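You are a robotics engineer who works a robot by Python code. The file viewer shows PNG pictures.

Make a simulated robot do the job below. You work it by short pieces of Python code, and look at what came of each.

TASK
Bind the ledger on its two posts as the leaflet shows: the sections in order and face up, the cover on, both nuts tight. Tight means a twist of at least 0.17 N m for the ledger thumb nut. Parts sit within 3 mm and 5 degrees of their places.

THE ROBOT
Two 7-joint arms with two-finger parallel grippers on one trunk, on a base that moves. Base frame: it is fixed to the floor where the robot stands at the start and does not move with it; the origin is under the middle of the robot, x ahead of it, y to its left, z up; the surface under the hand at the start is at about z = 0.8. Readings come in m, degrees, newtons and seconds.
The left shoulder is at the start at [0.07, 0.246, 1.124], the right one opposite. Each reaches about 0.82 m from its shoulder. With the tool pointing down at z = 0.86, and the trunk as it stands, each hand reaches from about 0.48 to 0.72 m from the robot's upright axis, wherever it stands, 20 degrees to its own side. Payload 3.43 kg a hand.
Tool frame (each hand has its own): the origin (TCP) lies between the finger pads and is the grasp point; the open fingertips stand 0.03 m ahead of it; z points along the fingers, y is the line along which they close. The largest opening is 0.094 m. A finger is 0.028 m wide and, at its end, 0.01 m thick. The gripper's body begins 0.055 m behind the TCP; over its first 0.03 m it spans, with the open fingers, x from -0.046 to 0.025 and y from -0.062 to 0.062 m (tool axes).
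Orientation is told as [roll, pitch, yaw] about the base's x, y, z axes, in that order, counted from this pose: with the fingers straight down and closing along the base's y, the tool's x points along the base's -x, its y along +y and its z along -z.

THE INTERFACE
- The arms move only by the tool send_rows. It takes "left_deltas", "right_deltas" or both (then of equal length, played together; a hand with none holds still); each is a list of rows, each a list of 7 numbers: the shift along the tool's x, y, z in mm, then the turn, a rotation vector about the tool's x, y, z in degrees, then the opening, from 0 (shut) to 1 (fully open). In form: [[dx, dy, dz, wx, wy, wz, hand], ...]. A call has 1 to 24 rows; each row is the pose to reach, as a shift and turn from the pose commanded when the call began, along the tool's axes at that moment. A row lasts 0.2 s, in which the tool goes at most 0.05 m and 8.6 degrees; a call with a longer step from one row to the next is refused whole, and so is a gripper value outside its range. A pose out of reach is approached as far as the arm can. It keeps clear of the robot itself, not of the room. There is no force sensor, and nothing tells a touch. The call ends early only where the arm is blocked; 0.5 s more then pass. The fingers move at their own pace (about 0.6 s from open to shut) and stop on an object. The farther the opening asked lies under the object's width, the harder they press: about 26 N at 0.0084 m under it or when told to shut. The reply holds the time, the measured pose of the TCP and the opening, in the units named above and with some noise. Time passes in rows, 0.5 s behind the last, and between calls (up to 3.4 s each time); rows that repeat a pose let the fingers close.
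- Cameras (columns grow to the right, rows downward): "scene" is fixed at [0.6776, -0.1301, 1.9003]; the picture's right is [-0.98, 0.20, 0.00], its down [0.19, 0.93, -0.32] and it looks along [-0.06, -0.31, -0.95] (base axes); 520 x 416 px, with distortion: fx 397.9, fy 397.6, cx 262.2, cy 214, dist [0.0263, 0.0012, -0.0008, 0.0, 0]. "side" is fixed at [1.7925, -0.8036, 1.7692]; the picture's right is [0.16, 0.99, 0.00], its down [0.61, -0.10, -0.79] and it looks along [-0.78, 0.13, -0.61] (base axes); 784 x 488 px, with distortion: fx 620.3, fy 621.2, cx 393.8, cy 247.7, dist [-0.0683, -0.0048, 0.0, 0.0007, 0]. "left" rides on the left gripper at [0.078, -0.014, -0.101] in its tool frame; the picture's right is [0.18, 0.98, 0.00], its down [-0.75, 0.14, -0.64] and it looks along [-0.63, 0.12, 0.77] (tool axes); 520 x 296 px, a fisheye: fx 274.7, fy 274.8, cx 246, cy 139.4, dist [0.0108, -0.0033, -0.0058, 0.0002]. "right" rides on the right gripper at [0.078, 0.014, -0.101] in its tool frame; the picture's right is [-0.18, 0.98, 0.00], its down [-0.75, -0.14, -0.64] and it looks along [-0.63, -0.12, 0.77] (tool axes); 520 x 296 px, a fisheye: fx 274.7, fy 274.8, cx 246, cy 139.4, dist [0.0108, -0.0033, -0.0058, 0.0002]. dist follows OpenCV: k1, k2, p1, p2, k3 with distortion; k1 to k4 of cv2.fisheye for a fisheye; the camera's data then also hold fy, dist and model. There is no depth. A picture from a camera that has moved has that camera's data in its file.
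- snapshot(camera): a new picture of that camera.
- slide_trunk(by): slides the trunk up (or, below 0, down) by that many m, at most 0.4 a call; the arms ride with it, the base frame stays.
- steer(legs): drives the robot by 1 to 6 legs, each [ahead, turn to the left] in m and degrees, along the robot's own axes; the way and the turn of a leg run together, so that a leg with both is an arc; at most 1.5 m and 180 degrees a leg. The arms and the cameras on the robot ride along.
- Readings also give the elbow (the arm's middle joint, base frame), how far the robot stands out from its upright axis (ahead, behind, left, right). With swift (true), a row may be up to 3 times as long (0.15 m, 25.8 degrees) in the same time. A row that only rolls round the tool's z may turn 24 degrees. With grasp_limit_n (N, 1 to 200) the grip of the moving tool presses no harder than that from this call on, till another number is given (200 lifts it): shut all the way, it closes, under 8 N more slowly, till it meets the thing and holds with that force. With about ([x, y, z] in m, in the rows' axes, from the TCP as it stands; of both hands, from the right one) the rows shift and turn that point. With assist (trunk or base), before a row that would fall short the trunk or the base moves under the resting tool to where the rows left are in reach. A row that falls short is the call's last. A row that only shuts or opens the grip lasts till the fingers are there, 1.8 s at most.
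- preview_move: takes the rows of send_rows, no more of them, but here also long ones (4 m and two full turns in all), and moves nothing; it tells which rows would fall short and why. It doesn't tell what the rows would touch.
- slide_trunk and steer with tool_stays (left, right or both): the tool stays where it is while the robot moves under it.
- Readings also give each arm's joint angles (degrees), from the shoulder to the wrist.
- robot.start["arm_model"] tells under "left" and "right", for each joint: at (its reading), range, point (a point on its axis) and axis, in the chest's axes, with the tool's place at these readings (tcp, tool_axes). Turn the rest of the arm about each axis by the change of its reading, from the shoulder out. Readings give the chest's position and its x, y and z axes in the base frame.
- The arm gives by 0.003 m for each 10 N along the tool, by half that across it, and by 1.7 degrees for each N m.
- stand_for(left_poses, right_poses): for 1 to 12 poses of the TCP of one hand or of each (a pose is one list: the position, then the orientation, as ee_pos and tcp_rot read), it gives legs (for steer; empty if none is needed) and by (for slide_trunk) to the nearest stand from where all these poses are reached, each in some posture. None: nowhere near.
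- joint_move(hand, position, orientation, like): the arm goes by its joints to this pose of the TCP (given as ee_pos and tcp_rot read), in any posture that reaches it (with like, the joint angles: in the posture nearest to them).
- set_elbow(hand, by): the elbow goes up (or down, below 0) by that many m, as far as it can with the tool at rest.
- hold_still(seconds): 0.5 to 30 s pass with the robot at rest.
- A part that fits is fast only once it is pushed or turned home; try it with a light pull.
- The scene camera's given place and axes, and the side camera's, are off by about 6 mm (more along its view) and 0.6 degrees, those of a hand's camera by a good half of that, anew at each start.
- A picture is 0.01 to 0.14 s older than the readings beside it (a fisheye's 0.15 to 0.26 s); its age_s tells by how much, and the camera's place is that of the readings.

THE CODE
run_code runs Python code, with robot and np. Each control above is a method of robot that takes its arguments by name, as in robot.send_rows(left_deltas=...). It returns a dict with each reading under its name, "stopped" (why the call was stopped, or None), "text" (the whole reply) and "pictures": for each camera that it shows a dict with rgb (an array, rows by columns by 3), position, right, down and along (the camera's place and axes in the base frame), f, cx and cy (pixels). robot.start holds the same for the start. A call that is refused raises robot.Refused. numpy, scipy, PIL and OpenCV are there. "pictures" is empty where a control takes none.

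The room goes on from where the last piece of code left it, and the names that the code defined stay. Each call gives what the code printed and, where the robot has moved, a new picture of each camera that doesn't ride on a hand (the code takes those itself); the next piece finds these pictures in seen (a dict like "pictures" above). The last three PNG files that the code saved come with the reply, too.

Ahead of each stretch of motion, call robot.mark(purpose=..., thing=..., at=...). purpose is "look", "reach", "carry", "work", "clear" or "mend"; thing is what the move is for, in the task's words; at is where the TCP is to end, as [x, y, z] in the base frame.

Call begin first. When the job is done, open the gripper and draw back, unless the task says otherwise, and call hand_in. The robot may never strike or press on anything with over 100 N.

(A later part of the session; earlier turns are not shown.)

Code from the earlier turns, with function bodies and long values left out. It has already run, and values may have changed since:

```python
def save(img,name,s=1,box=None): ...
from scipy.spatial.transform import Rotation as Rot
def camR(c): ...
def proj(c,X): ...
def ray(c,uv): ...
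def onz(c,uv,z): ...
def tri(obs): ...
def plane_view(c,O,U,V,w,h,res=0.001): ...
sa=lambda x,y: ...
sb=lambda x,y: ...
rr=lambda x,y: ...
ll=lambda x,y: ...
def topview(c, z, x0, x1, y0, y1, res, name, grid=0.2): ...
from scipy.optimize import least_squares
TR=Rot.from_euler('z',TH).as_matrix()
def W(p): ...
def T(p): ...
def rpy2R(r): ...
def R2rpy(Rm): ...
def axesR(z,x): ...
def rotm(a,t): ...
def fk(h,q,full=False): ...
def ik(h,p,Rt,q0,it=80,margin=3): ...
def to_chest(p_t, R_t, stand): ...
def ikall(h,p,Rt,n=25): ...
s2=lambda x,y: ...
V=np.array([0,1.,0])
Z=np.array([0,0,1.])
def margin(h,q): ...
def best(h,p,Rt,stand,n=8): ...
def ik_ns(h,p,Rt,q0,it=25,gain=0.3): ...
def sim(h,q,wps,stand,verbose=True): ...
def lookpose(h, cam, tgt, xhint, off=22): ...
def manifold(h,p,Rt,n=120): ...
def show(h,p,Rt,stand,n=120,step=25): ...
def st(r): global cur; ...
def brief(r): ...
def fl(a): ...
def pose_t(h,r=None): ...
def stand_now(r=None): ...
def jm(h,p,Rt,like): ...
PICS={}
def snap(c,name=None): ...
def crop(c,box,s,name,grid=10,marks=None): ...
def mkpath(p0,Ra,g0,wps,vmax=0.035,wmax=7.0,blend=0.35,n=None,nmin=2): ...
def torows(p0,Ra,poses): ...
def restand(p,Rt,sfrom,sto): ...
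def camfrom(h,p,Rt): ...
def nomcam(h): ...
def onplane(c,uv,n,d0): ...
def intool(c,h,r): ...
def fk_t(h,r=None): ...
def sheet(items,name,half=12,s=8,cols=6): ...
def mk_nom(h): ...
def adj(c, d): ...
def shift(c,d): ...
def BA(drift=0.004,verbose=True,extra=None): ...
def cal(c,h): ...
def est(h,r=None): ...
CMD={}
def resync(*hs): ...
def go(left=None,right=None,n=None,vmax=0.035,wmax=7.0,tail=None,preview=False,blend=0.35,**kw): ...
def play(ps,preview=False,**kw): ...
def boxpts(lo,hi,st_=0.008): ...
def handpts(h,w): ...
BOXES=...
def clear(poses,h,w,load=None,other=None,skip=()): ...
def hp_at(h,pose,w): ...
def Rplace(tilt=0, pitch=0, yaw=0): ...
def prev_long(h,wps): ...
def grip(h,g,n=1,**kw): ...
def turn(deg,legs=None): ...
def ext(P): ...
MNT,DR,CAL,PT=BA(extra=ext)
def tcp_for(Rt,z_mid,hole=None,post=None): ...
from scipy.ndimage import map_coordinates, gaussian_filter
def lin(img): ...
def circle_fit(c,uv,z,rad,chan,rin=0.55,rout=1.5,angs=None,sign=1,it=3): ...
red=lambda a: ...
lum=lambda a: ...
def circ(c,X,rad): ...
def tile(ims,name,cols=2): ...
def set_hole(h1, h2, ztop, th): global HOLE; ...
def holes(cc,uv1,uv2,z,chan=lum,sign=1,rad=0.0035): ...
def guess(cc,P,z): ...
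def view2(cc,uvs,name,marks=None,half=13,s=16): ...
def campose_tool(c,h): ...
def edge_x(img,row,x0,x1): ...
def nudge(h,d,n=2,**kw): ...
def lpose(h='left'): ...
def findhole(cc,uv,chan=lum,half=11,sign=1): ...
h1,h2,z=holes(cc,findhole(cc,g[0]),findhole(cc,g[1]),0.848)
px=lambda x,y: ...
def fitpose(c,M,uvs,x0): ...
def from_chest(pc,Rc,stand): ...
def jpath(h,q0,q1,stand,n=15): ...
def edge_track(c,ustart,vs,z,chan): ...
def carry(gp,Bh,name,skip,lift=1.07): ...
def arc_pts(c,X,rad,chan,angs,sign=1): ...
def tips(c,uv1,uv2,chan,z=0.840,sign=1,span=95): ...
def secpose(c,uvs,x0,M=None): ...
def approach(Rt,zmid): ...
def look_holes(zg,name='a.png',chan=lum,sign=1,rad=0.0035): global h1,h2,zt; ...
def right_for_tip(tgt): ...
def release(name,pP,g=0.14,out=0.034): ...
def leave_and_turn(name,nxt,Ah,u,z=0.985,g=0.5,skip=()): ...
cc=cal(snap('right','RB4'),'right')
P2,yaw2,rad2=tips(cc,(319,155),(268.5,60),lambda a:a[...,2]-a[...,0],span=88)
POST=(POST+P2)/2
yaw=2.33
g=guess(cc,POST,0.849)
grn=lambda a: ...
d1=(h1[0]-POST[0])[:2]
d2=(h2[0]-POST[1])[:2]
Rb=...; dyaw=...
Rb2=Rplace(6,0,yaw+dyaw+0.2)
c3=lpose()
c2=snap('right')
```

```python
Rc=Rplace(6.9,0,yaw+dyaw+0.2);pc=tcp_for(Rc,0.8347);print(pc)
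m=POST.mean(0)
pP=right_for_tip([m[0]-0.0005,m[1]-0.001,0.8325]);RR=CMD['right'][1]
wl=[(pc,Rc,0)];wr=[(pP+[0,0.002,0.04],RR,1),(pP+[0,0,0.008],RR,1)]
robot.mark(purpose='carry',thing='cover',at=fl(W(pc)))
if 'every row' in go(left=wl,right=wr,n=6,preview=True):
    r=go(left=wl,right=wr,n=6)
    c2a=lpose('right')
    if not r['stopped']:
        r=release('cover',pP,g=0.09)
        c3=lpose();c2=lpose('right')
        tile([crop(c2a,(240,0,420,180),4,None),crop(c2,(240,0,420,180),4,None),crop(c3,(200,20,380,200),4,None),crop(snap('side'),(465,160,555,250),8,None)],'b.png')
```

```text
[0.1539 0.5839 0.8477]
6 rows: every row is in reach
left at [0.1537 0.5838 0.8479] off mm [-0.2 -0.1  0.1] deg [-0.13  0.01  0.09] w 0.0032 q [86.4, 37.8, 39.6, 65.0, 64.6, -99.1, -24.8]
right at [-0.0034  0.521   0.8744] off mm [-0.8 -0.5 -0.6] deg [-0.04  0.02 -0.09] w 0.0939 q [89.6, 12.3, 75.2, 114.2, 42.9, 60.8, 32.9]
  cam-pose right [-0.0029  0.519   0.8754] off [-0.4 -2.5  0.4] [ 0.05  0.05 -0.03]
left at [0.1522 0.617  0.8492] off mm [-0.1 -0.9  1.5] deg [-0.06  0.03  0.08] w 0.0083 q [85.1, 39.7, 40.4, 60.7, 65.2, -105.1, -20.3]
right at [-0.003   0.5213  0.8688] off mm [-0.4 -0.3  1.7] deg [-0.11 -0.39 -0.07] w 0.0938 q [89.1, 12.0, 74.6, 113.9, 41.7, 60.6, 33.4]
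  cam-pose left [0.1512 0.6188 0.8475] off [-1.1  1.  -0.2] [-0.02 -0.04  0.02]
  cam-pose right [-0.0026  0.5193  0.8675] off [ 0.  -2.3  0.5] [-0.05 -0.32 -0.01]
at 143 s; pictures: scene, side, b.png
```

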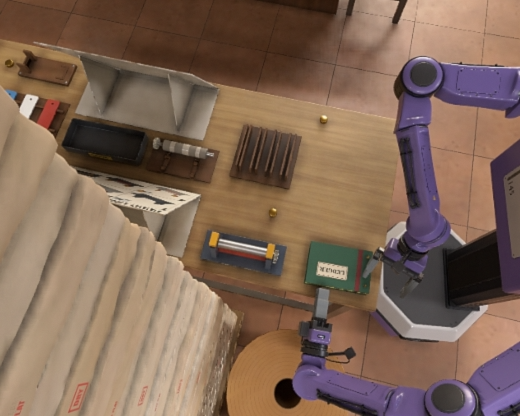

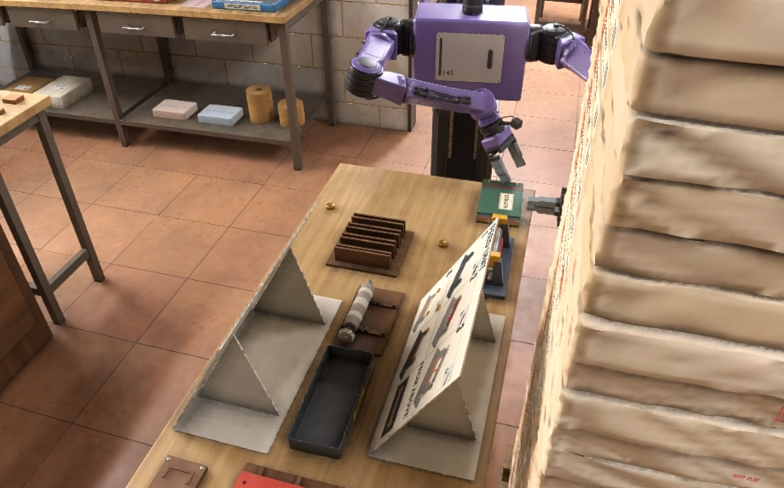

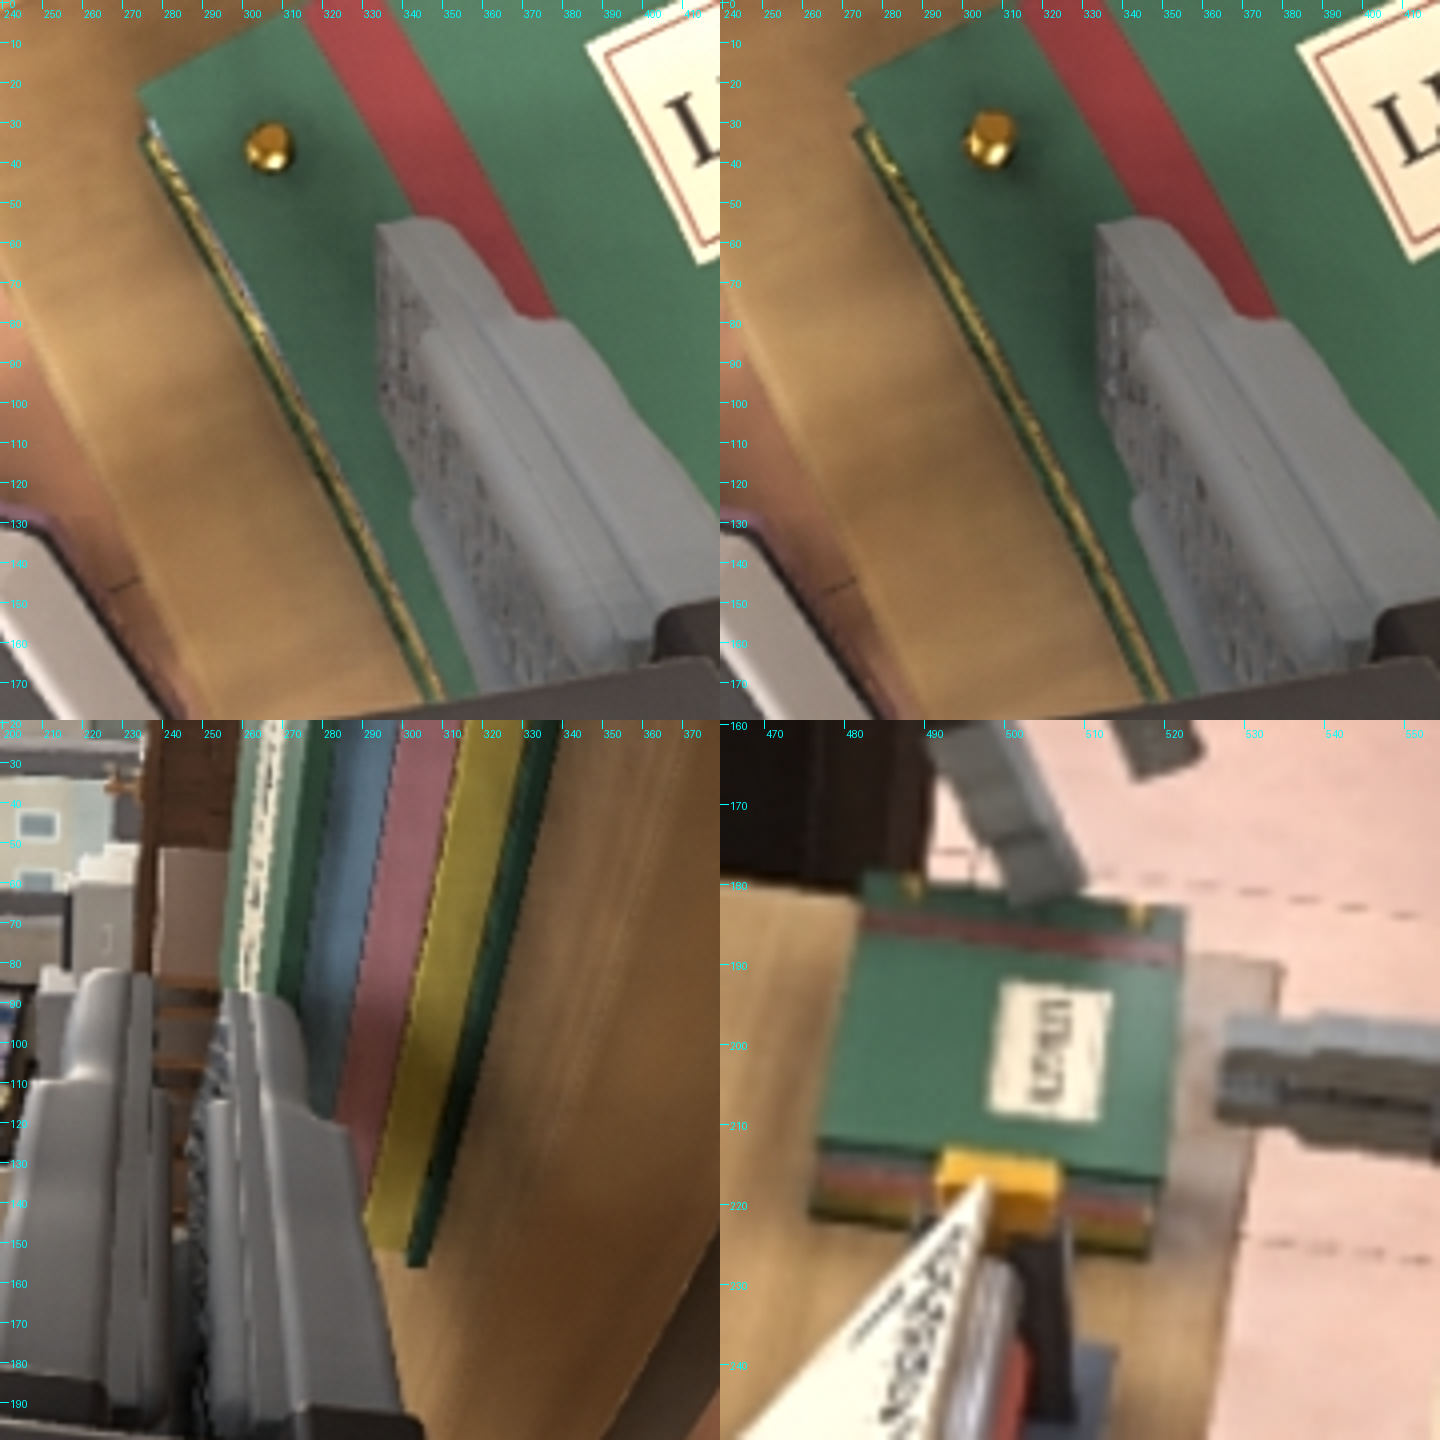

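```python
c=cal(PICS['Lh1b'],'left')
print('nut2 top',circle_fit(c,(431.3,125),0.810,0.0098,lambda a:a[...,2]-0.4*a[...,0],rin=0.7,rout=1.3,angs=np.arange(0,360,10)),T(c['position']))
sn=stand_now();B2=(sn[0],sn[1],19,sn[3])
def Rdown(a): return axesR(-Z,[np.cos(np.radians(a)),np.sin(np.radians(a)),0])
def Rhold(pitch=12,yaw=0): return Rot.from_euler('z',yaw,degrees=True).as_matrix()@Rot.from_euler('x',pitch,degrees=True).as_matrix()@axesR(-V,Z)
RH=Rhold(12,2);pH=np.array([0.16,0.535,0.834])-RH@np.array([-0.0135,0,0.031]);print(pH)
cl=cal(camfrom('left',pH,RH),'left');print('posts in left',proj(cl,[W([*p[:2],0.84]) for p in POST]),'cam',T(cl['position']))
print(sim('left',cur['left_joint angles'],[restand(np.array([0.13,0.66,0.89]),RH,B2,sn),restand(pH,RH,B2,sn)],sn))
N1=np.array([0.2447,0.0588]);N2=np.array([0.333,0.396])
for a in(180,205):
    print('yaw',a)
    w=[(CMD['right'][0]+[0,0,0.05],CMD['right'][1]),restand(np.r_[N1,0.89],Rdown(a),B2,sn),restand(np.r_[N1,0.833],Rdown(a),B2,sn),restand(np.r_[N1,0.92],Rdown(a),B2,sn),restand(np.r_[POST[1,:2],0.90],Rdown(a),B2,sn),restand(np.r_[POST[1,:2],0.868],Rdown(a),B2,sn)]
    w+=[restand(np.r_[POST[1,:2],0.868],Rdown(a-k),B2,sn) for k in(100,200,290)]
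    print(sim('right',cur['right_joint angles'],w,sn)[1:])
    t=robot.preview_move(right_deltas=torows(*CMD['right'],[(p,R_,1) for p,R_ in w[:6]]))['text'];print(t)
for nm,p in(('near',POST[0,:2]),('far',POST[1,:2]),('N2',N2)):
    print(nm);show('right',np.r_[p,0.868 if nm!='N2' else 0.833],Rdown(180),B2,60,30)
```

```text
nut2 top (array([0.3331, 0.3956, 0.81  ]), np.float64(0.011098872065591186), 0.0010098392342318186, array([431.7115, 126.2258])) [0.1772 0.3956 1.1383]
[0.159  0.5625 0.8537]
posts in left [[375.246   86.4466]
 [405.1467 167.8235]] cam [0.17   0.6428 0.957 ]
      [  97.   27.   29.   59.   65. -105.   82.] 0.0 elbow [0.34 0.36 0.01]
      [ 92.  16.  32.  57.  65. -93.  75.] 0.0 elbow [ 0.35  0.31 -0.01]
(array([ 92.0737,  15.8587,  31.6809,  57.2177,  65.1714, -92.9068,
        75.1104]), True, np.float64(38.85870524170295))
yaw 180
      [ 94.  13.  79. 116.  49.  64.  30.] 0.0 elbow [ 0.36 -0.28  0.01]
      [ 131.   78.   37.  101.   68.   91. -169.] 0.0001 elbow [ 0.14 -0.53  0.03]
      [ 122.   75.   36.   99.   72.   79. -164.] 0.0 elbow [ 0.16 -0.52  0.03]
      [ 151.   71.   16.  102.   78.   87. -169.] 0.0001 elbow [ 0.14 -0.52  0.07]
      [ 110.    0.   64.   88.   91.   78. -105.] 0.0 elbow [ 0.35 -0.22  0.09]
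      [ 107.   -1.   62.   87.   89.   76. -103.] 0.0 elbow [ 0.35 -0.22  0.07]
      [102.   1.  67.  87.  81.  81.  -3.] 0.0001 elbow [ 0.36 -0.23  0.05]
      [97.  3. 72. 87. 72. 87. 95.] 0.0001 elbow [ 0.36 -0.23  0.03]
      [ 71.   5.  99.  87.  31. 118. 169.] 0.0 elbow [ 0.35 -0.24 -0.09]
(True, np.float64(2.980174194170928))
every row is in reach
yaw 205
      [ 94.  13.  79. 116.  49.  64.  30.] 0.0 elbow [ 0.36 -0.28  0.01]
      [ 155.   46.   -7.  109.   99.   50. -169.] 0.048 elbow [ 0.18 -0.46  0.17]
      [ 145.   52.   -2.  105.   94.   49. -169.] 0.0363 elbow [ 0.2  -0.47  0.13]
      [ 162.   62.    1.  112.   78.   70. -169.] 0.0513 elbow [ 0.14 -0.5   0.12]
      [ 114.   -2.   60.   88.   98.   74. -130.] 0.0 elbow [ 0.34 -0.21  0.11]
      [ 110.   -3.   58.   87.   96.   71. -128.] 0.0 elbow [ 0.35 -0.21  0.09]
      [106.  -1.  62.  87.  88.  76. -28.] 0.0001 elbow [ 0.35 -0.22  0.07]
      [102.   1.  67.  87.  81.  81.  72.] 0.0001 elbow [ 0.36 -0.23  0.05]
      [ 96.   3.  73.  87.  72.  88. 160.] 0.0001 elbow [ 0.36 -0.24  0.02]
(False, np.float64(2.990222495697907))
right hand would fall short: row 2, 3, 4, 5 (row 2: joint 7 at its end (1 is at the shoulder); short by 0.064 m and 13.0 degrees; another posture of the arm reaches the last pose; with assist the robot looks for a place from which the rows are in reach)
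near
    sw   56 [  55.   17.  113.  105.  -69. -137.  147.] m 25 [ 0.31 -0.31 -0.15]
    sw  111 [103.  17.  67. 105. -60. -81. 126.] m 39 [ 0.35 -0.31  0.05]
    sw  134 [119.   7.  51. 105. -48. -61. 114.] m 30 [ 0.33 -0.26  0.13]
    sw  154 [131.  -5.  40. 105. -30. -47.  98.] m 18 [ 0.3  -0.2   0.17]
    sw   55 [  54.   17.  114.  105.    6.  138. -138.] m 26 [ 0.31 -0.3  -0.16]
    sw   65 [  62.   20.  106.  105.   20.  128. -127.] m 36 [ 0.32 -0.32 -0.13]
    sw   92 [  87.   21.   82.  105.   55.   99. -107.] m 39 [ 0.35 -0.32 -0.02]
    sw  160 [ 135.   -9.   37.  105.  135.   44. -112.] m 14 [ 0.29 -0.18  0.18]
far
    sw   33 [  45.   -5.  125.   87.  -77. -155.  150.] m 9 [ 0.28 -0.19 -0.19]
    sw   99 [ 91.   5.  78.  87. -60. -94. 129.] m 28 [ 0.36 -0.24  0.  ]
    sw  129 [111.  -3.  58.  87. -44. -70. 116.] m 20 [ 0.34 -0.2   0.09]
    sw  162 [130. -20.  38.  87. -12. -52.  91.] m 3 [ 0.29 -0.13  0.15]
    sw   72 [  71.    5.   98.   87.   32.  117. -121.] m 28 [ 0.35 -0.24 -0.09]
    sw  108 [  97.    3.   72.   87.   73.   86. -104.] m 26 [ 0.36 -0.23  0.03]
    sw  125 [ 109.   -2.   60.   87.   93.   73. -103.] m 21 [ 0.35 -0.21  0.08]
    sw  158 [ 127.  -17.   41.   87.  134.   54. -113.] m 6 [ 0.3  -0.14  0.15]
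N2
    sw -164 [104. -15. -13.  45.  38. -71.  40.] m 8 [ 0.35 -0.18  0.04]
    sw   34 [  60.    6.  144.   45. -105. -121.   81.] m 3 [ 0.33 -0.26 -0.12]
    sw   72 [  73.   15.  107.   45.  -77. -105.   81.] m 38 [ 0.35 -0.29 -0.07]
    sw  141 [ 99.   7.  38.  45. -22. -76.  63.] m 30 [ 0.36 -0.26  0.02]
    sw   63 [  70.   14.  116.   45.   27.  109. -169.] m 3 [ 0.34 -0.29 -0.09]
    sw  117 [  92.   13.   61.   45.   87.   85. -157.] m 15 [ 0.36 -0.29 -0.01]
    sw  127 [  95.   11.   51.   45.   99.   81. -158.] m 14 [ 0.36 -0.28  0.01]
    sw  173 [ 104.   -6.    8.   45.  153.   70. -169.] m 3 [ 0.36 -0.21  0.04]
at 143 s; pictures: scene, side
```

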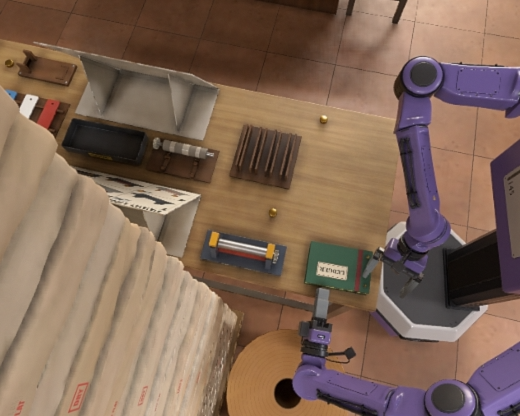

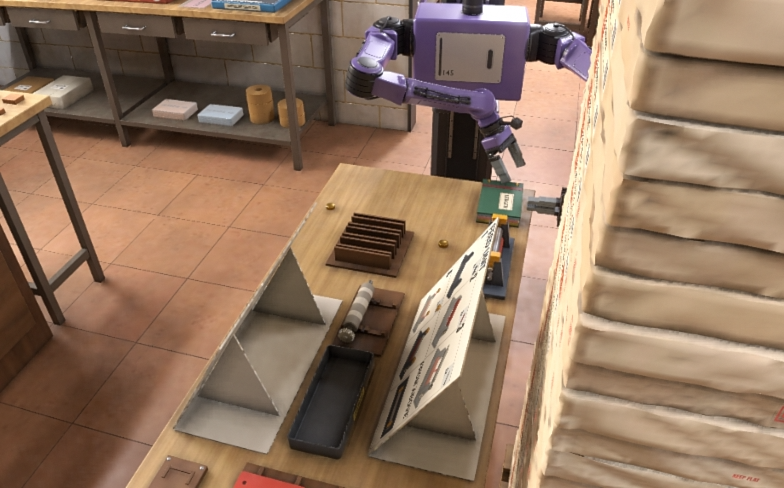

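```python
RH=Rhold(10,2);TIPH=np.array([-0.0135,0,0.031]);pH=np.array([0.177,0.552,0.834])-RH@TIPH
RN=Rdown(160)
pl=restand(np.array([0.135,0.665,0.90]),RH,B2,sn);pr=restand(np.r_[N1,0.895],RN,B2,sn)
p,Rt=CMD['left'];p2,Rr=CMD['right']
wl=[(p+[0,0.01,0.035],Rt,0.12),(*pl,0.3)];wr=[(p2+[0,0,0.06],Rr,1),(*pr,0.5)]
a=mkpath(p,Rt,0.09,wl,n=20);b=mkpath(p2,Rr,1,wr,n=20)
BOXES['ledger']=([0.033,0.45,0.8],[0.21,0.577,0.835])
for k in('yellow','pink','blue','cover'): BOXES.pop(k)
print(clear(a,'left',0.03),clear(b[2:],'right',0.08),min(clear([x],'left',0.03,None,hp_at('right',y,0.094)).get('hand',(9,))[0] for x,y in zip(a,b)))
if 'every row' in go(left=wl,right=wr,vmax=0.04,preview=True):
    robot.mark(purpose='reach',thing='first thumb nut',at=fl(W(np.r_[N1,0.833])))
    r=go(left=wl,right=wr,vmax=0.04)
    if not r['stopped']:
        turn(19-stand_now()[2])
        c2=lpose('right');PICS['RN1']=c2;c3=lpose();PICS['LH0']=c3
        save(np.vstack([c2['rgb'],c3['rgb']]),'a.png',2)
```

```text
{'table': (0.031, 0), 'roller': (0.046, 19), 'sacks': (0.11, 19), 'roll': (0.082, 0), 'ledger': (0.013, 0)} {'table': (0.066, 17), 'rack': (0.115, 13), 'ledger': (0.057, 1)} 0.098
18 rows: every row is in reach
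left at [0.1865 0.572  0.8994] off mm [-1.4 -0.7 -0.6] deg [ 0.19  0.06 -0.09] w 0.0281 q [97.3, 26.8, 30.1, 57.0, 67.2, -108.4, 84.9]
right at [ 0.1838 -0.0447  0.8943] off mm [-0.6 -1.3 -0.7] deg [-0.26 -0.14 -0.16] w 0.0474 q [123.7, 80.6, 47.1, 101.9, 64.2, 95.3, -150.5]
stopped: None t 149.2
  left T [0.1337 0.6639 0.9004] rot [0.6, 79.8, 67.7] w 0.0281 q [97.3, 26.9, 30.1, 57.2, 67.1, -108.4, 84.8]
  right T [0.2447 0.0566 0.894 ] rot [0.1, 0.1, -44.9] w 0.0474 q [123.8, 80.7, 47.1, 101.8, 64.4, 95.4, -150.8]
  base T [-0.3329  0.3336] 19.0 chest [-0.3368  0.3332  1.1207] 19.08
  cam-pose right [0.2453 0.0562 0.8944] off [ 0.8 -1.1  0.4] [-0.03 -0.02  0.04]
  cam-pose left [0.1343 0.6659 0.8988] off [ 1.3  1.5 -0.9] [-0.08  0.02  0.16]
at 149 s; pictures: scene, side, a.png
```

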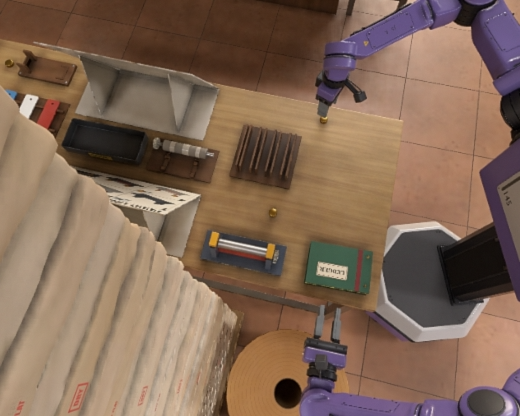

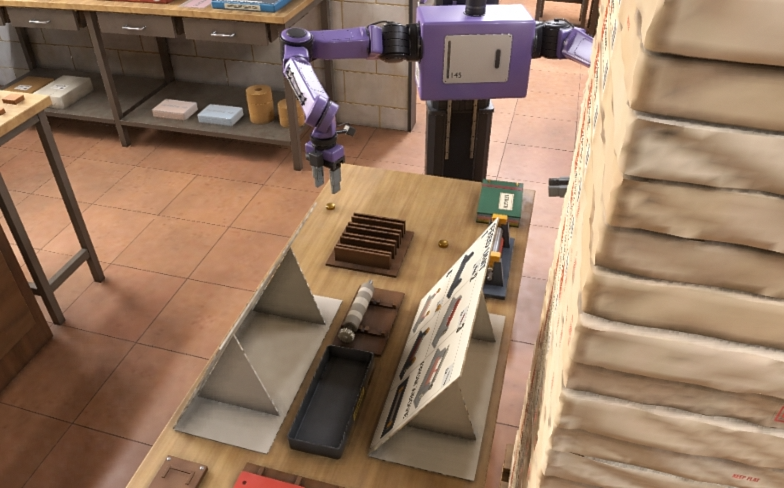

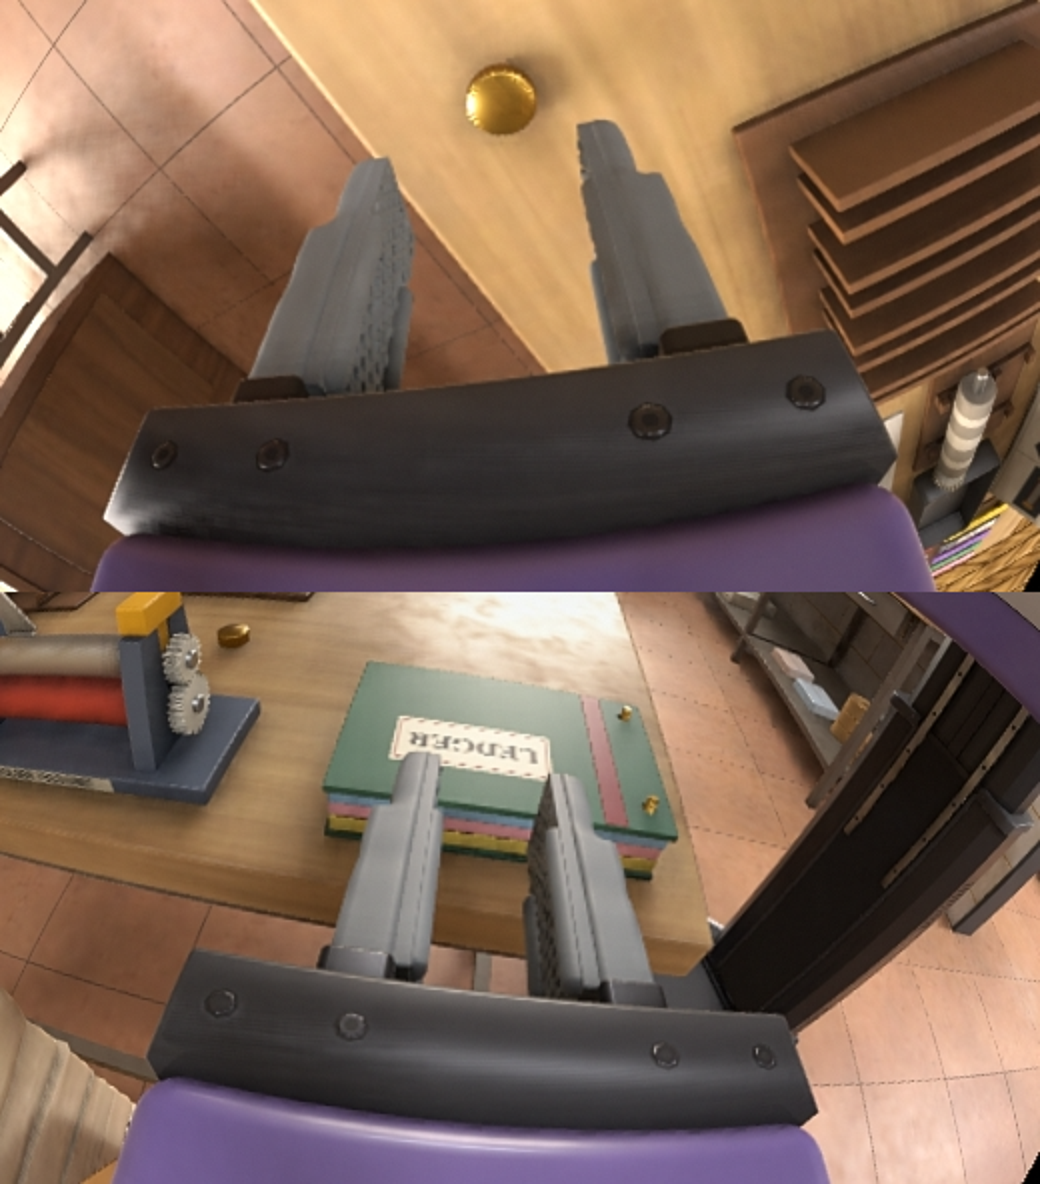

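```python
cr=cal(PICS['RN1'],'right');cl=cal(PICS['LH0'],'left')
crop(cr,(222,22,278,78),16,'a.png',5)
crop(cl,(150,20,350,160),7,'b.png')
```

```text
at 149 s; pictures: a.png, b.png
```

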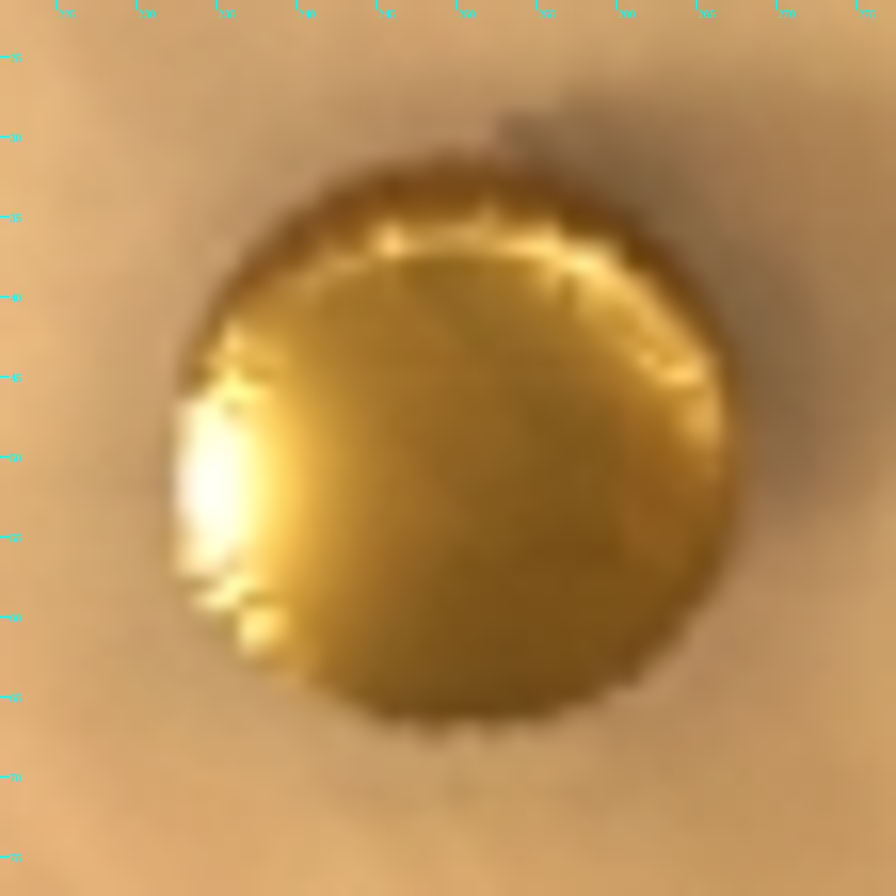

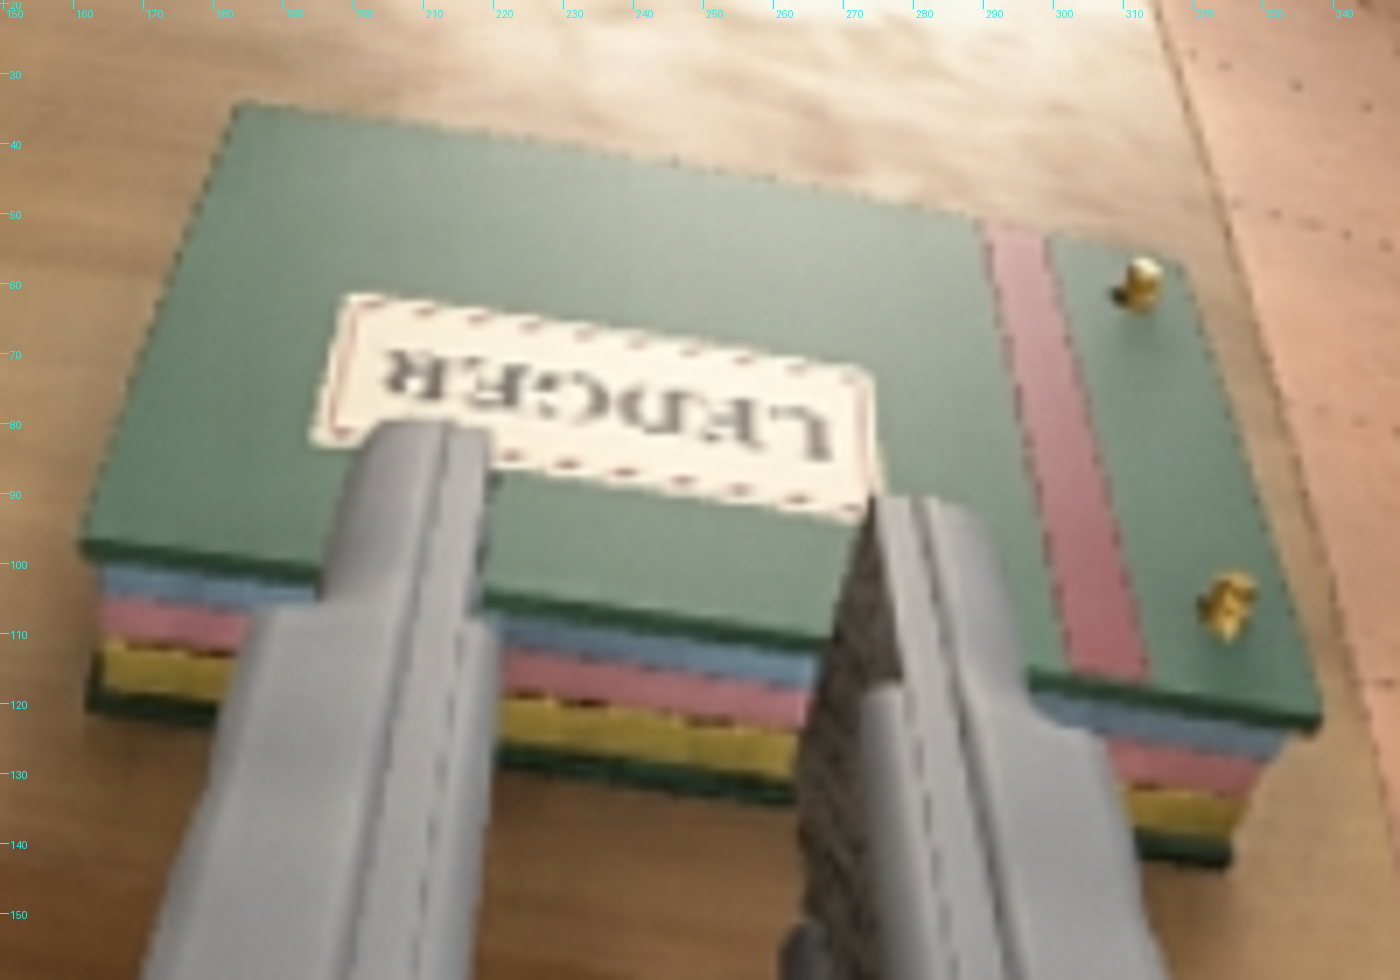

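```python
for nm,z_,a,b in [('cover',0.834,(160.3,96.3),(338.3,122)),('blue',0.821,(163.7,105),(330.5,129)),('pink',0.812,(164.3,111),(327.5,134)),('yellow',0.803,(164.3,118),(325,139)),('board',0.7993,(161.5,121),(325.3,143))]:
    A_=T(onz(cl,a,z_));B_=T(onz(cl,b,z_));print(nm,A_,B_,'len %.4f yaw %.2f'%(np.linalg.norm(A_-B_),np.degrees(np.arctan2(A_[1]-B_[1],A_[0]-B_[0]))),(A_+B_)[:2]/2)
print('cover -v',T(onz(cl,(183.3,33.7),0.834)),T(onz(cl,(318.3,56.7),0.834)))
print('post tips',T(onz(cl,(312.8,57.5),0.839)),T(onz(cl,(325.8,103.3),0.839)),'bases',T(onz(cl,(312,62.3),0.834)),T(onz(cl,(324.5,108),0.834)))
def nutfit(c,uv,ztop,zbot,span=75):
    ch=lambda a:np.abs(a[...,2]-0.62*a[...,1])*-1+0*a[...,0]
    ch=lambda a:a[...,2]/(a[...,0]+10)
    X=onz(c,uv,ztop);cp=T(c['position']);rad=0.0115;out=[]
    for _ in range(3):
        t=T(X);a0=np.degrees(np.arctan2(t[1]-cp[1],t[0]-cp[0]))
        def pts(z,angs):
            g=ch(c['rgb'].astype(float));P=[];X0=np.array([X[0],X[1],z])
            for a in np.radians(angs):
                d=TR@np.array([np.cos(a),np.sin(a),0]);rs=np.linspace(rad-0.003,rad+0.003,41)
                p=proj(c,X0+rs[:,None]*d);v=map_coordinates(g,[p[:,1],p[:,0]],order=3,mode='nearest');dv=np.gradient(v);k=np.argmax(dv[2:-2])+2
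                w=np.clip(dv-0.6*dv[k],0,None)+1e-12;w[np.abs(np.arange(41)-k)>8]=0;P.append(X0+d*(rs*w).sum()/w.sum())
            return T(np.array(P))
        P=np.vstack([pts(ztop,a0+np.arange(-span,span+1,5)),pts(zbot,a0+180+np.arange(-span,span+1,5))])
        s=least_squares(lambda x:np.hypot(P[:,0]-x[0],P[:,1]-x[1])-x[2],[t[0],t[1],rad],loss='cauchy',f_scale=2e-4,x_scale=1e-3)
        X=W([s.x[0],s.x[1],ztop]);rad=s.x[2]
    print('nut',s.x,'med res',np.median(np.abs(s.fun)));return s.x
for zt_ in(0.8075,0.8095,0.8115): x=nutfit(cr,(250,51),zt_,0.7995)
x=nutfit(cr,(250,51),0.8095,0.7995)
crop(cr,(222,22,278,78),16,'a.png',5,np.vstack([circ(cr,[x[0],x[1],z_],x[2]) for z_ in(0.8095,0.7995)]))
print(T(onz(cr,ll(733,130),0.8025)),PT['rk2'])
```

```text
cover [0.2031 0.5776 0.834 ] [0.0354 0.5668 0.834 ] len 0.1681 yaw 3.71 [0.1192 0.5722]
blue [0.2011 0.5747 0.821 ] [0.0378 0.5651 0.821 ] len 0.1636 yaw 3.38 [0.1195 0.5699]
pink [0.2011 0.5735 0.812 ] [0.0371 0.5639 0.812 ] len 0.1643 yaw 3.37 [0.1191 0.5687]
yellow [0.2011 0.5742 0.803 ] [0.0359 0.5629 0.803 ] len 0.1656 yaw 3.91 [0.1185 0.5686]
board [0.2038 0.5754 0.7993] [0.0342 0.5651 0.7993] len 0.1699 yaw 3.49 [0.119  0.5702]
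cover -v [0.2102 0.4636 0.834 ] [0.0413 0.4523 0.834 ]
post tips [0.0524 0.4668 0.839 ] [0.0484 0.5491 0.839 ] bases [0.0521 0.4701 0.834 ] [0.048  0.5507 0.834 ]
nut [0.2471 0.0599 0.0122] med res 0.00010893659269735866
nut [0.2467 0.0602 0.0117] med res 0.00013153763092583516
nut [0.2463 0.0605 0.0113] med res 0.0001704225273759354
nut [0.2467 0.0602 0.0117] med res 0.00013153763092583516
[0.3012 0.1333 0.8025] [0.3007 0.1333 0.8037]
at 149 s; pictures: a.png
```

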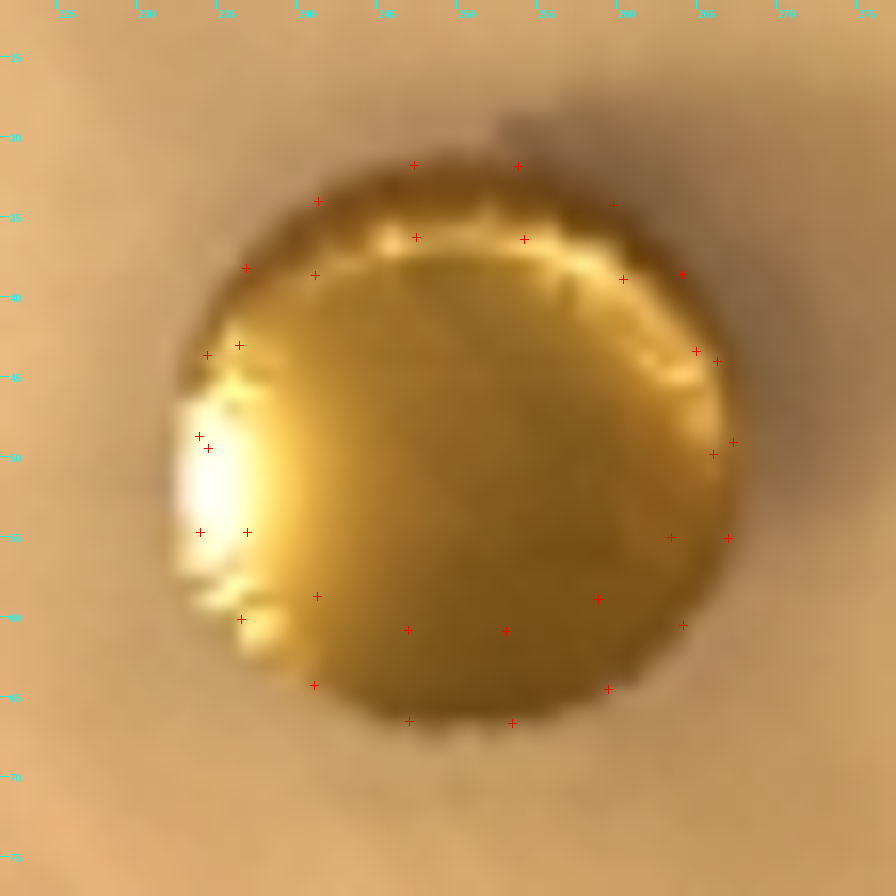

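```python
def cam_off(h):
    c=snap(h);p,Rt=campose_tool(c,h);return p-CMD[h][0]
offR=cam_off('right');offL=cam_off('left');print(offR,offL)
gN=np.array([0.2469,0.060,0.8325])-offR
pH=np.array([0.177,0.553,0.8315])-RH@TIPH-offL
wl=[(pH+[0,0.004,0.022],RH,0.3),(pH+[0,0,0.004],RH,0.3)];wr=[(gN+[0,0,0.03],RN,0.45),(gN,RN,0.42)]
robot.mark(purpose='reach',thing='first thumb nut',at=fl(W(gN)))
if 'every row' in go(left=wl,right=wr,vmax=0.025,preview=True):
    r=go(left=wl,right=wr,vmax=0.025,tail={'left':[0.3],'right':[0.42]})
    c2=lpose('right');PICS['RN1b']=c2;c3=lpose();PICS['LH1']=c3
    cr=cal(c2,'right');x=nutfit(cr,proj(cr,W([0.2469,0.06,0.8085]))[0],0.8085,0.7995)
    p,Rt=campose_tool(c2,'right');print('nut in tool',Rt.T@(np.array([x[0],x[1],0.7995])-p))
    tile([crop(cr,(180,30,320,170),5,None,10,np.vstack([circ(cr,[x[0],x[1],z_],x[2]) for z_ in(0.8085,0.7995)])),crop(c3,(170,20,450,200),4,None)],'a.png',1)
```

```text
[ 0.0008 -0.0011  0.0004] [ 0.0013  0.0015 -0.0009]
7 rows: every row is in reach
left at [0.1763 0.5796 0.8556] off mm [ 1.6 -0.1  0.5] deg [ 0.07  0.1  -0.09] w 0.0281 q [87.6, 14.3, 33.9, 46.4, 68.0, -101.3, 82.6]
right at [0.2469 0.0622 0.8321] off mm [0.8 1.1 0. ] deg [-0.02  0.22  0.03] w 0.0403 q [115.3, 76.5, 45.0, 98.7, 69.4, 82.0, -145.1]
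  cam-pose right [0.2477 0.0594 0.8321] off [ 1.6 -1.7 -0. ] [ 0.05  0.27 -0.02]
  cam-pose left [0.1773 0.5818 0.8543] off [ 2.5  2.1 -0.8] [ 0.12  0.23 -0.05]
nut [0.2458 0.0595 0.012 ] med res 0.00010622304974759571
nut in tool [ 0.0017 -0.0005  0.0326]
at 151 s; pictures: scene, side, a.png
```

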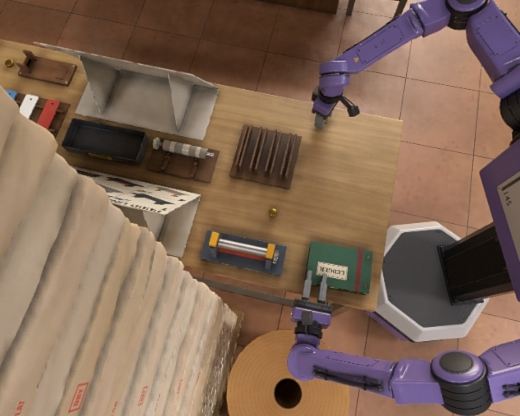

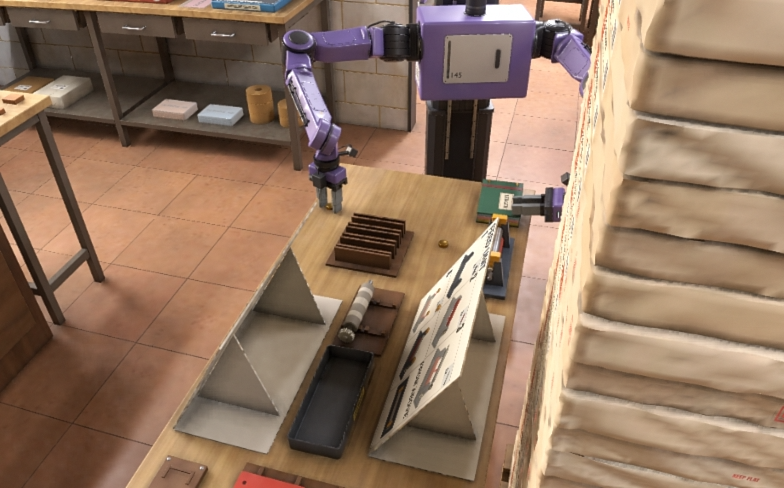

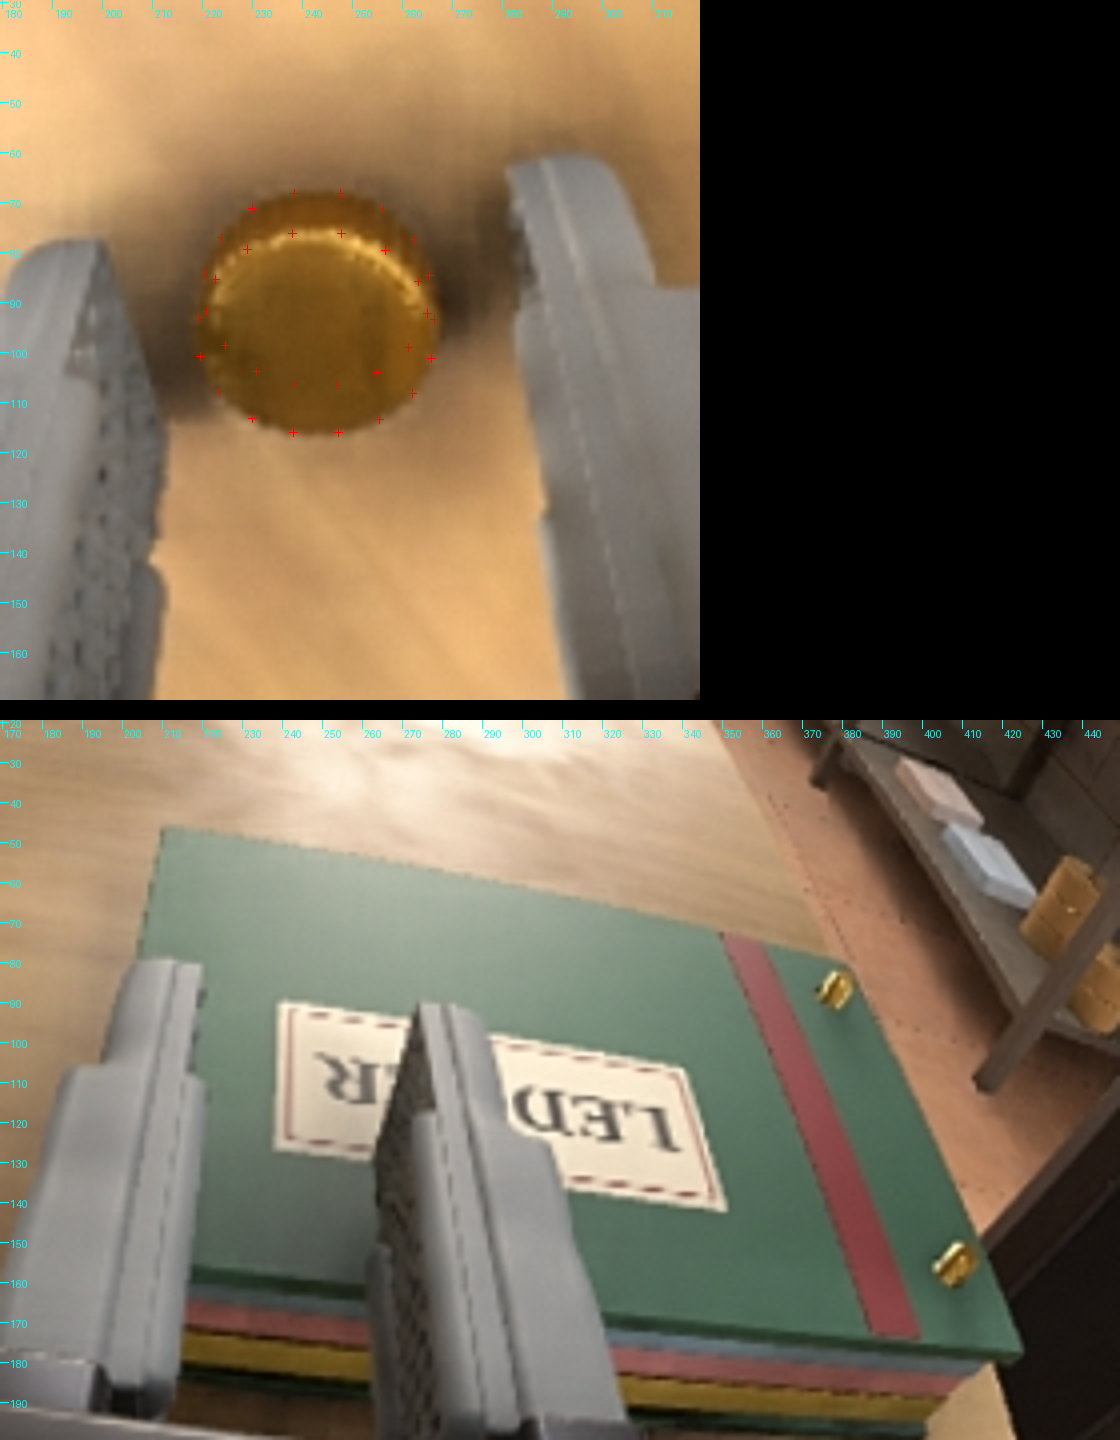

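```python
r=grip('right',0)
c2=snap('right','RN1c')
POST=np.array([[0.0522,0.4702,0.839],[0.048,0.5503,0.839]])
if 0.019<r['right_gripper_width']<0.027:
    RS=Rdown(228);hov=np.r_[POST[0,:2],0.839+0.0326+0.045]
    wr=[(gN+[0,0,0.05],RN,0),(np.r_[(gN[:2]*0.75+hov[:2]*0.25),0.915],Rdown(172),0),(hov,RS,0)]
    b=mkpath(*CMD['right'],0,wr,0.04);print(len(b),clear(b[2:],'right',0.024,None,hp_at('left',CMD['left'],0.03)))
    if 'every row' in go(right=wr,vmax=0.04,preview=True):
        prev_long('right',wr+[(hov-[0,0,0.047],RS,0)]+[(hov-[0,0,0.049],Rdown(228-k),0) for k in(80,160,240,300)])
        robot.mark(purpose='carry',thing='first thumb nut',at=fl(W(hov-[0,0,0.047])))
        r=go(right=wr,vmax=0.04,tail={'right':[0]})
        c2=lpose('right');PICS['RN1d']=c2;c3=lpose();PICS['LH2']=c3
        tile([crop(PICS['RN1c'],(180,20,320,160),5,None),crop(c2,(180,20,320,160),5,None),crop(c3,(320,0,460,140),5,None)],'a.png',2)
```

```text
right at [0.2468 0.0618 0.8315] off mm [ 0.7  0.7 -0.5] deg [-0.01  0.29 -0.03] w 0.0239 q [115.2, 76.5, 45.0, 98.6, 69.5, 82.0, -145.1]
15 {'table': (0.063, 0), 'rack': (0.054, 0), 'ledger': (0.051, 10), 'hand': (0.111, 12)}
15 rows: every row is in reach
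right hand would fall short: row 8 (row 8: joint 7 at its end (1 is at the shoulder); short by 0.001 m and 34.0 degrees; another posture of the arm reaches the last pose; with assist the robot looks for a place from which the rows are in reach)
right at [0.05   0.4712 0.9166] off mm [-2.2  1.  -0. ] deg [0.14 0.29 0.09] w 0.0239 q [109.4, 18.1, 69.3, 106.3, 80.2, 84.7, -151.1]
  cam-pose right [0.0494 0.4693 0.9163] off [-2.8 -0.9 -0.3] [0.11 0.35 0.12]
  cam-pose left [0.1773 0.5819 0.8544] off [ 2.5  2.1 -0.7] [0.19 0.21 0.  ]
at 155 s; pictures: scene, side, a.png
```

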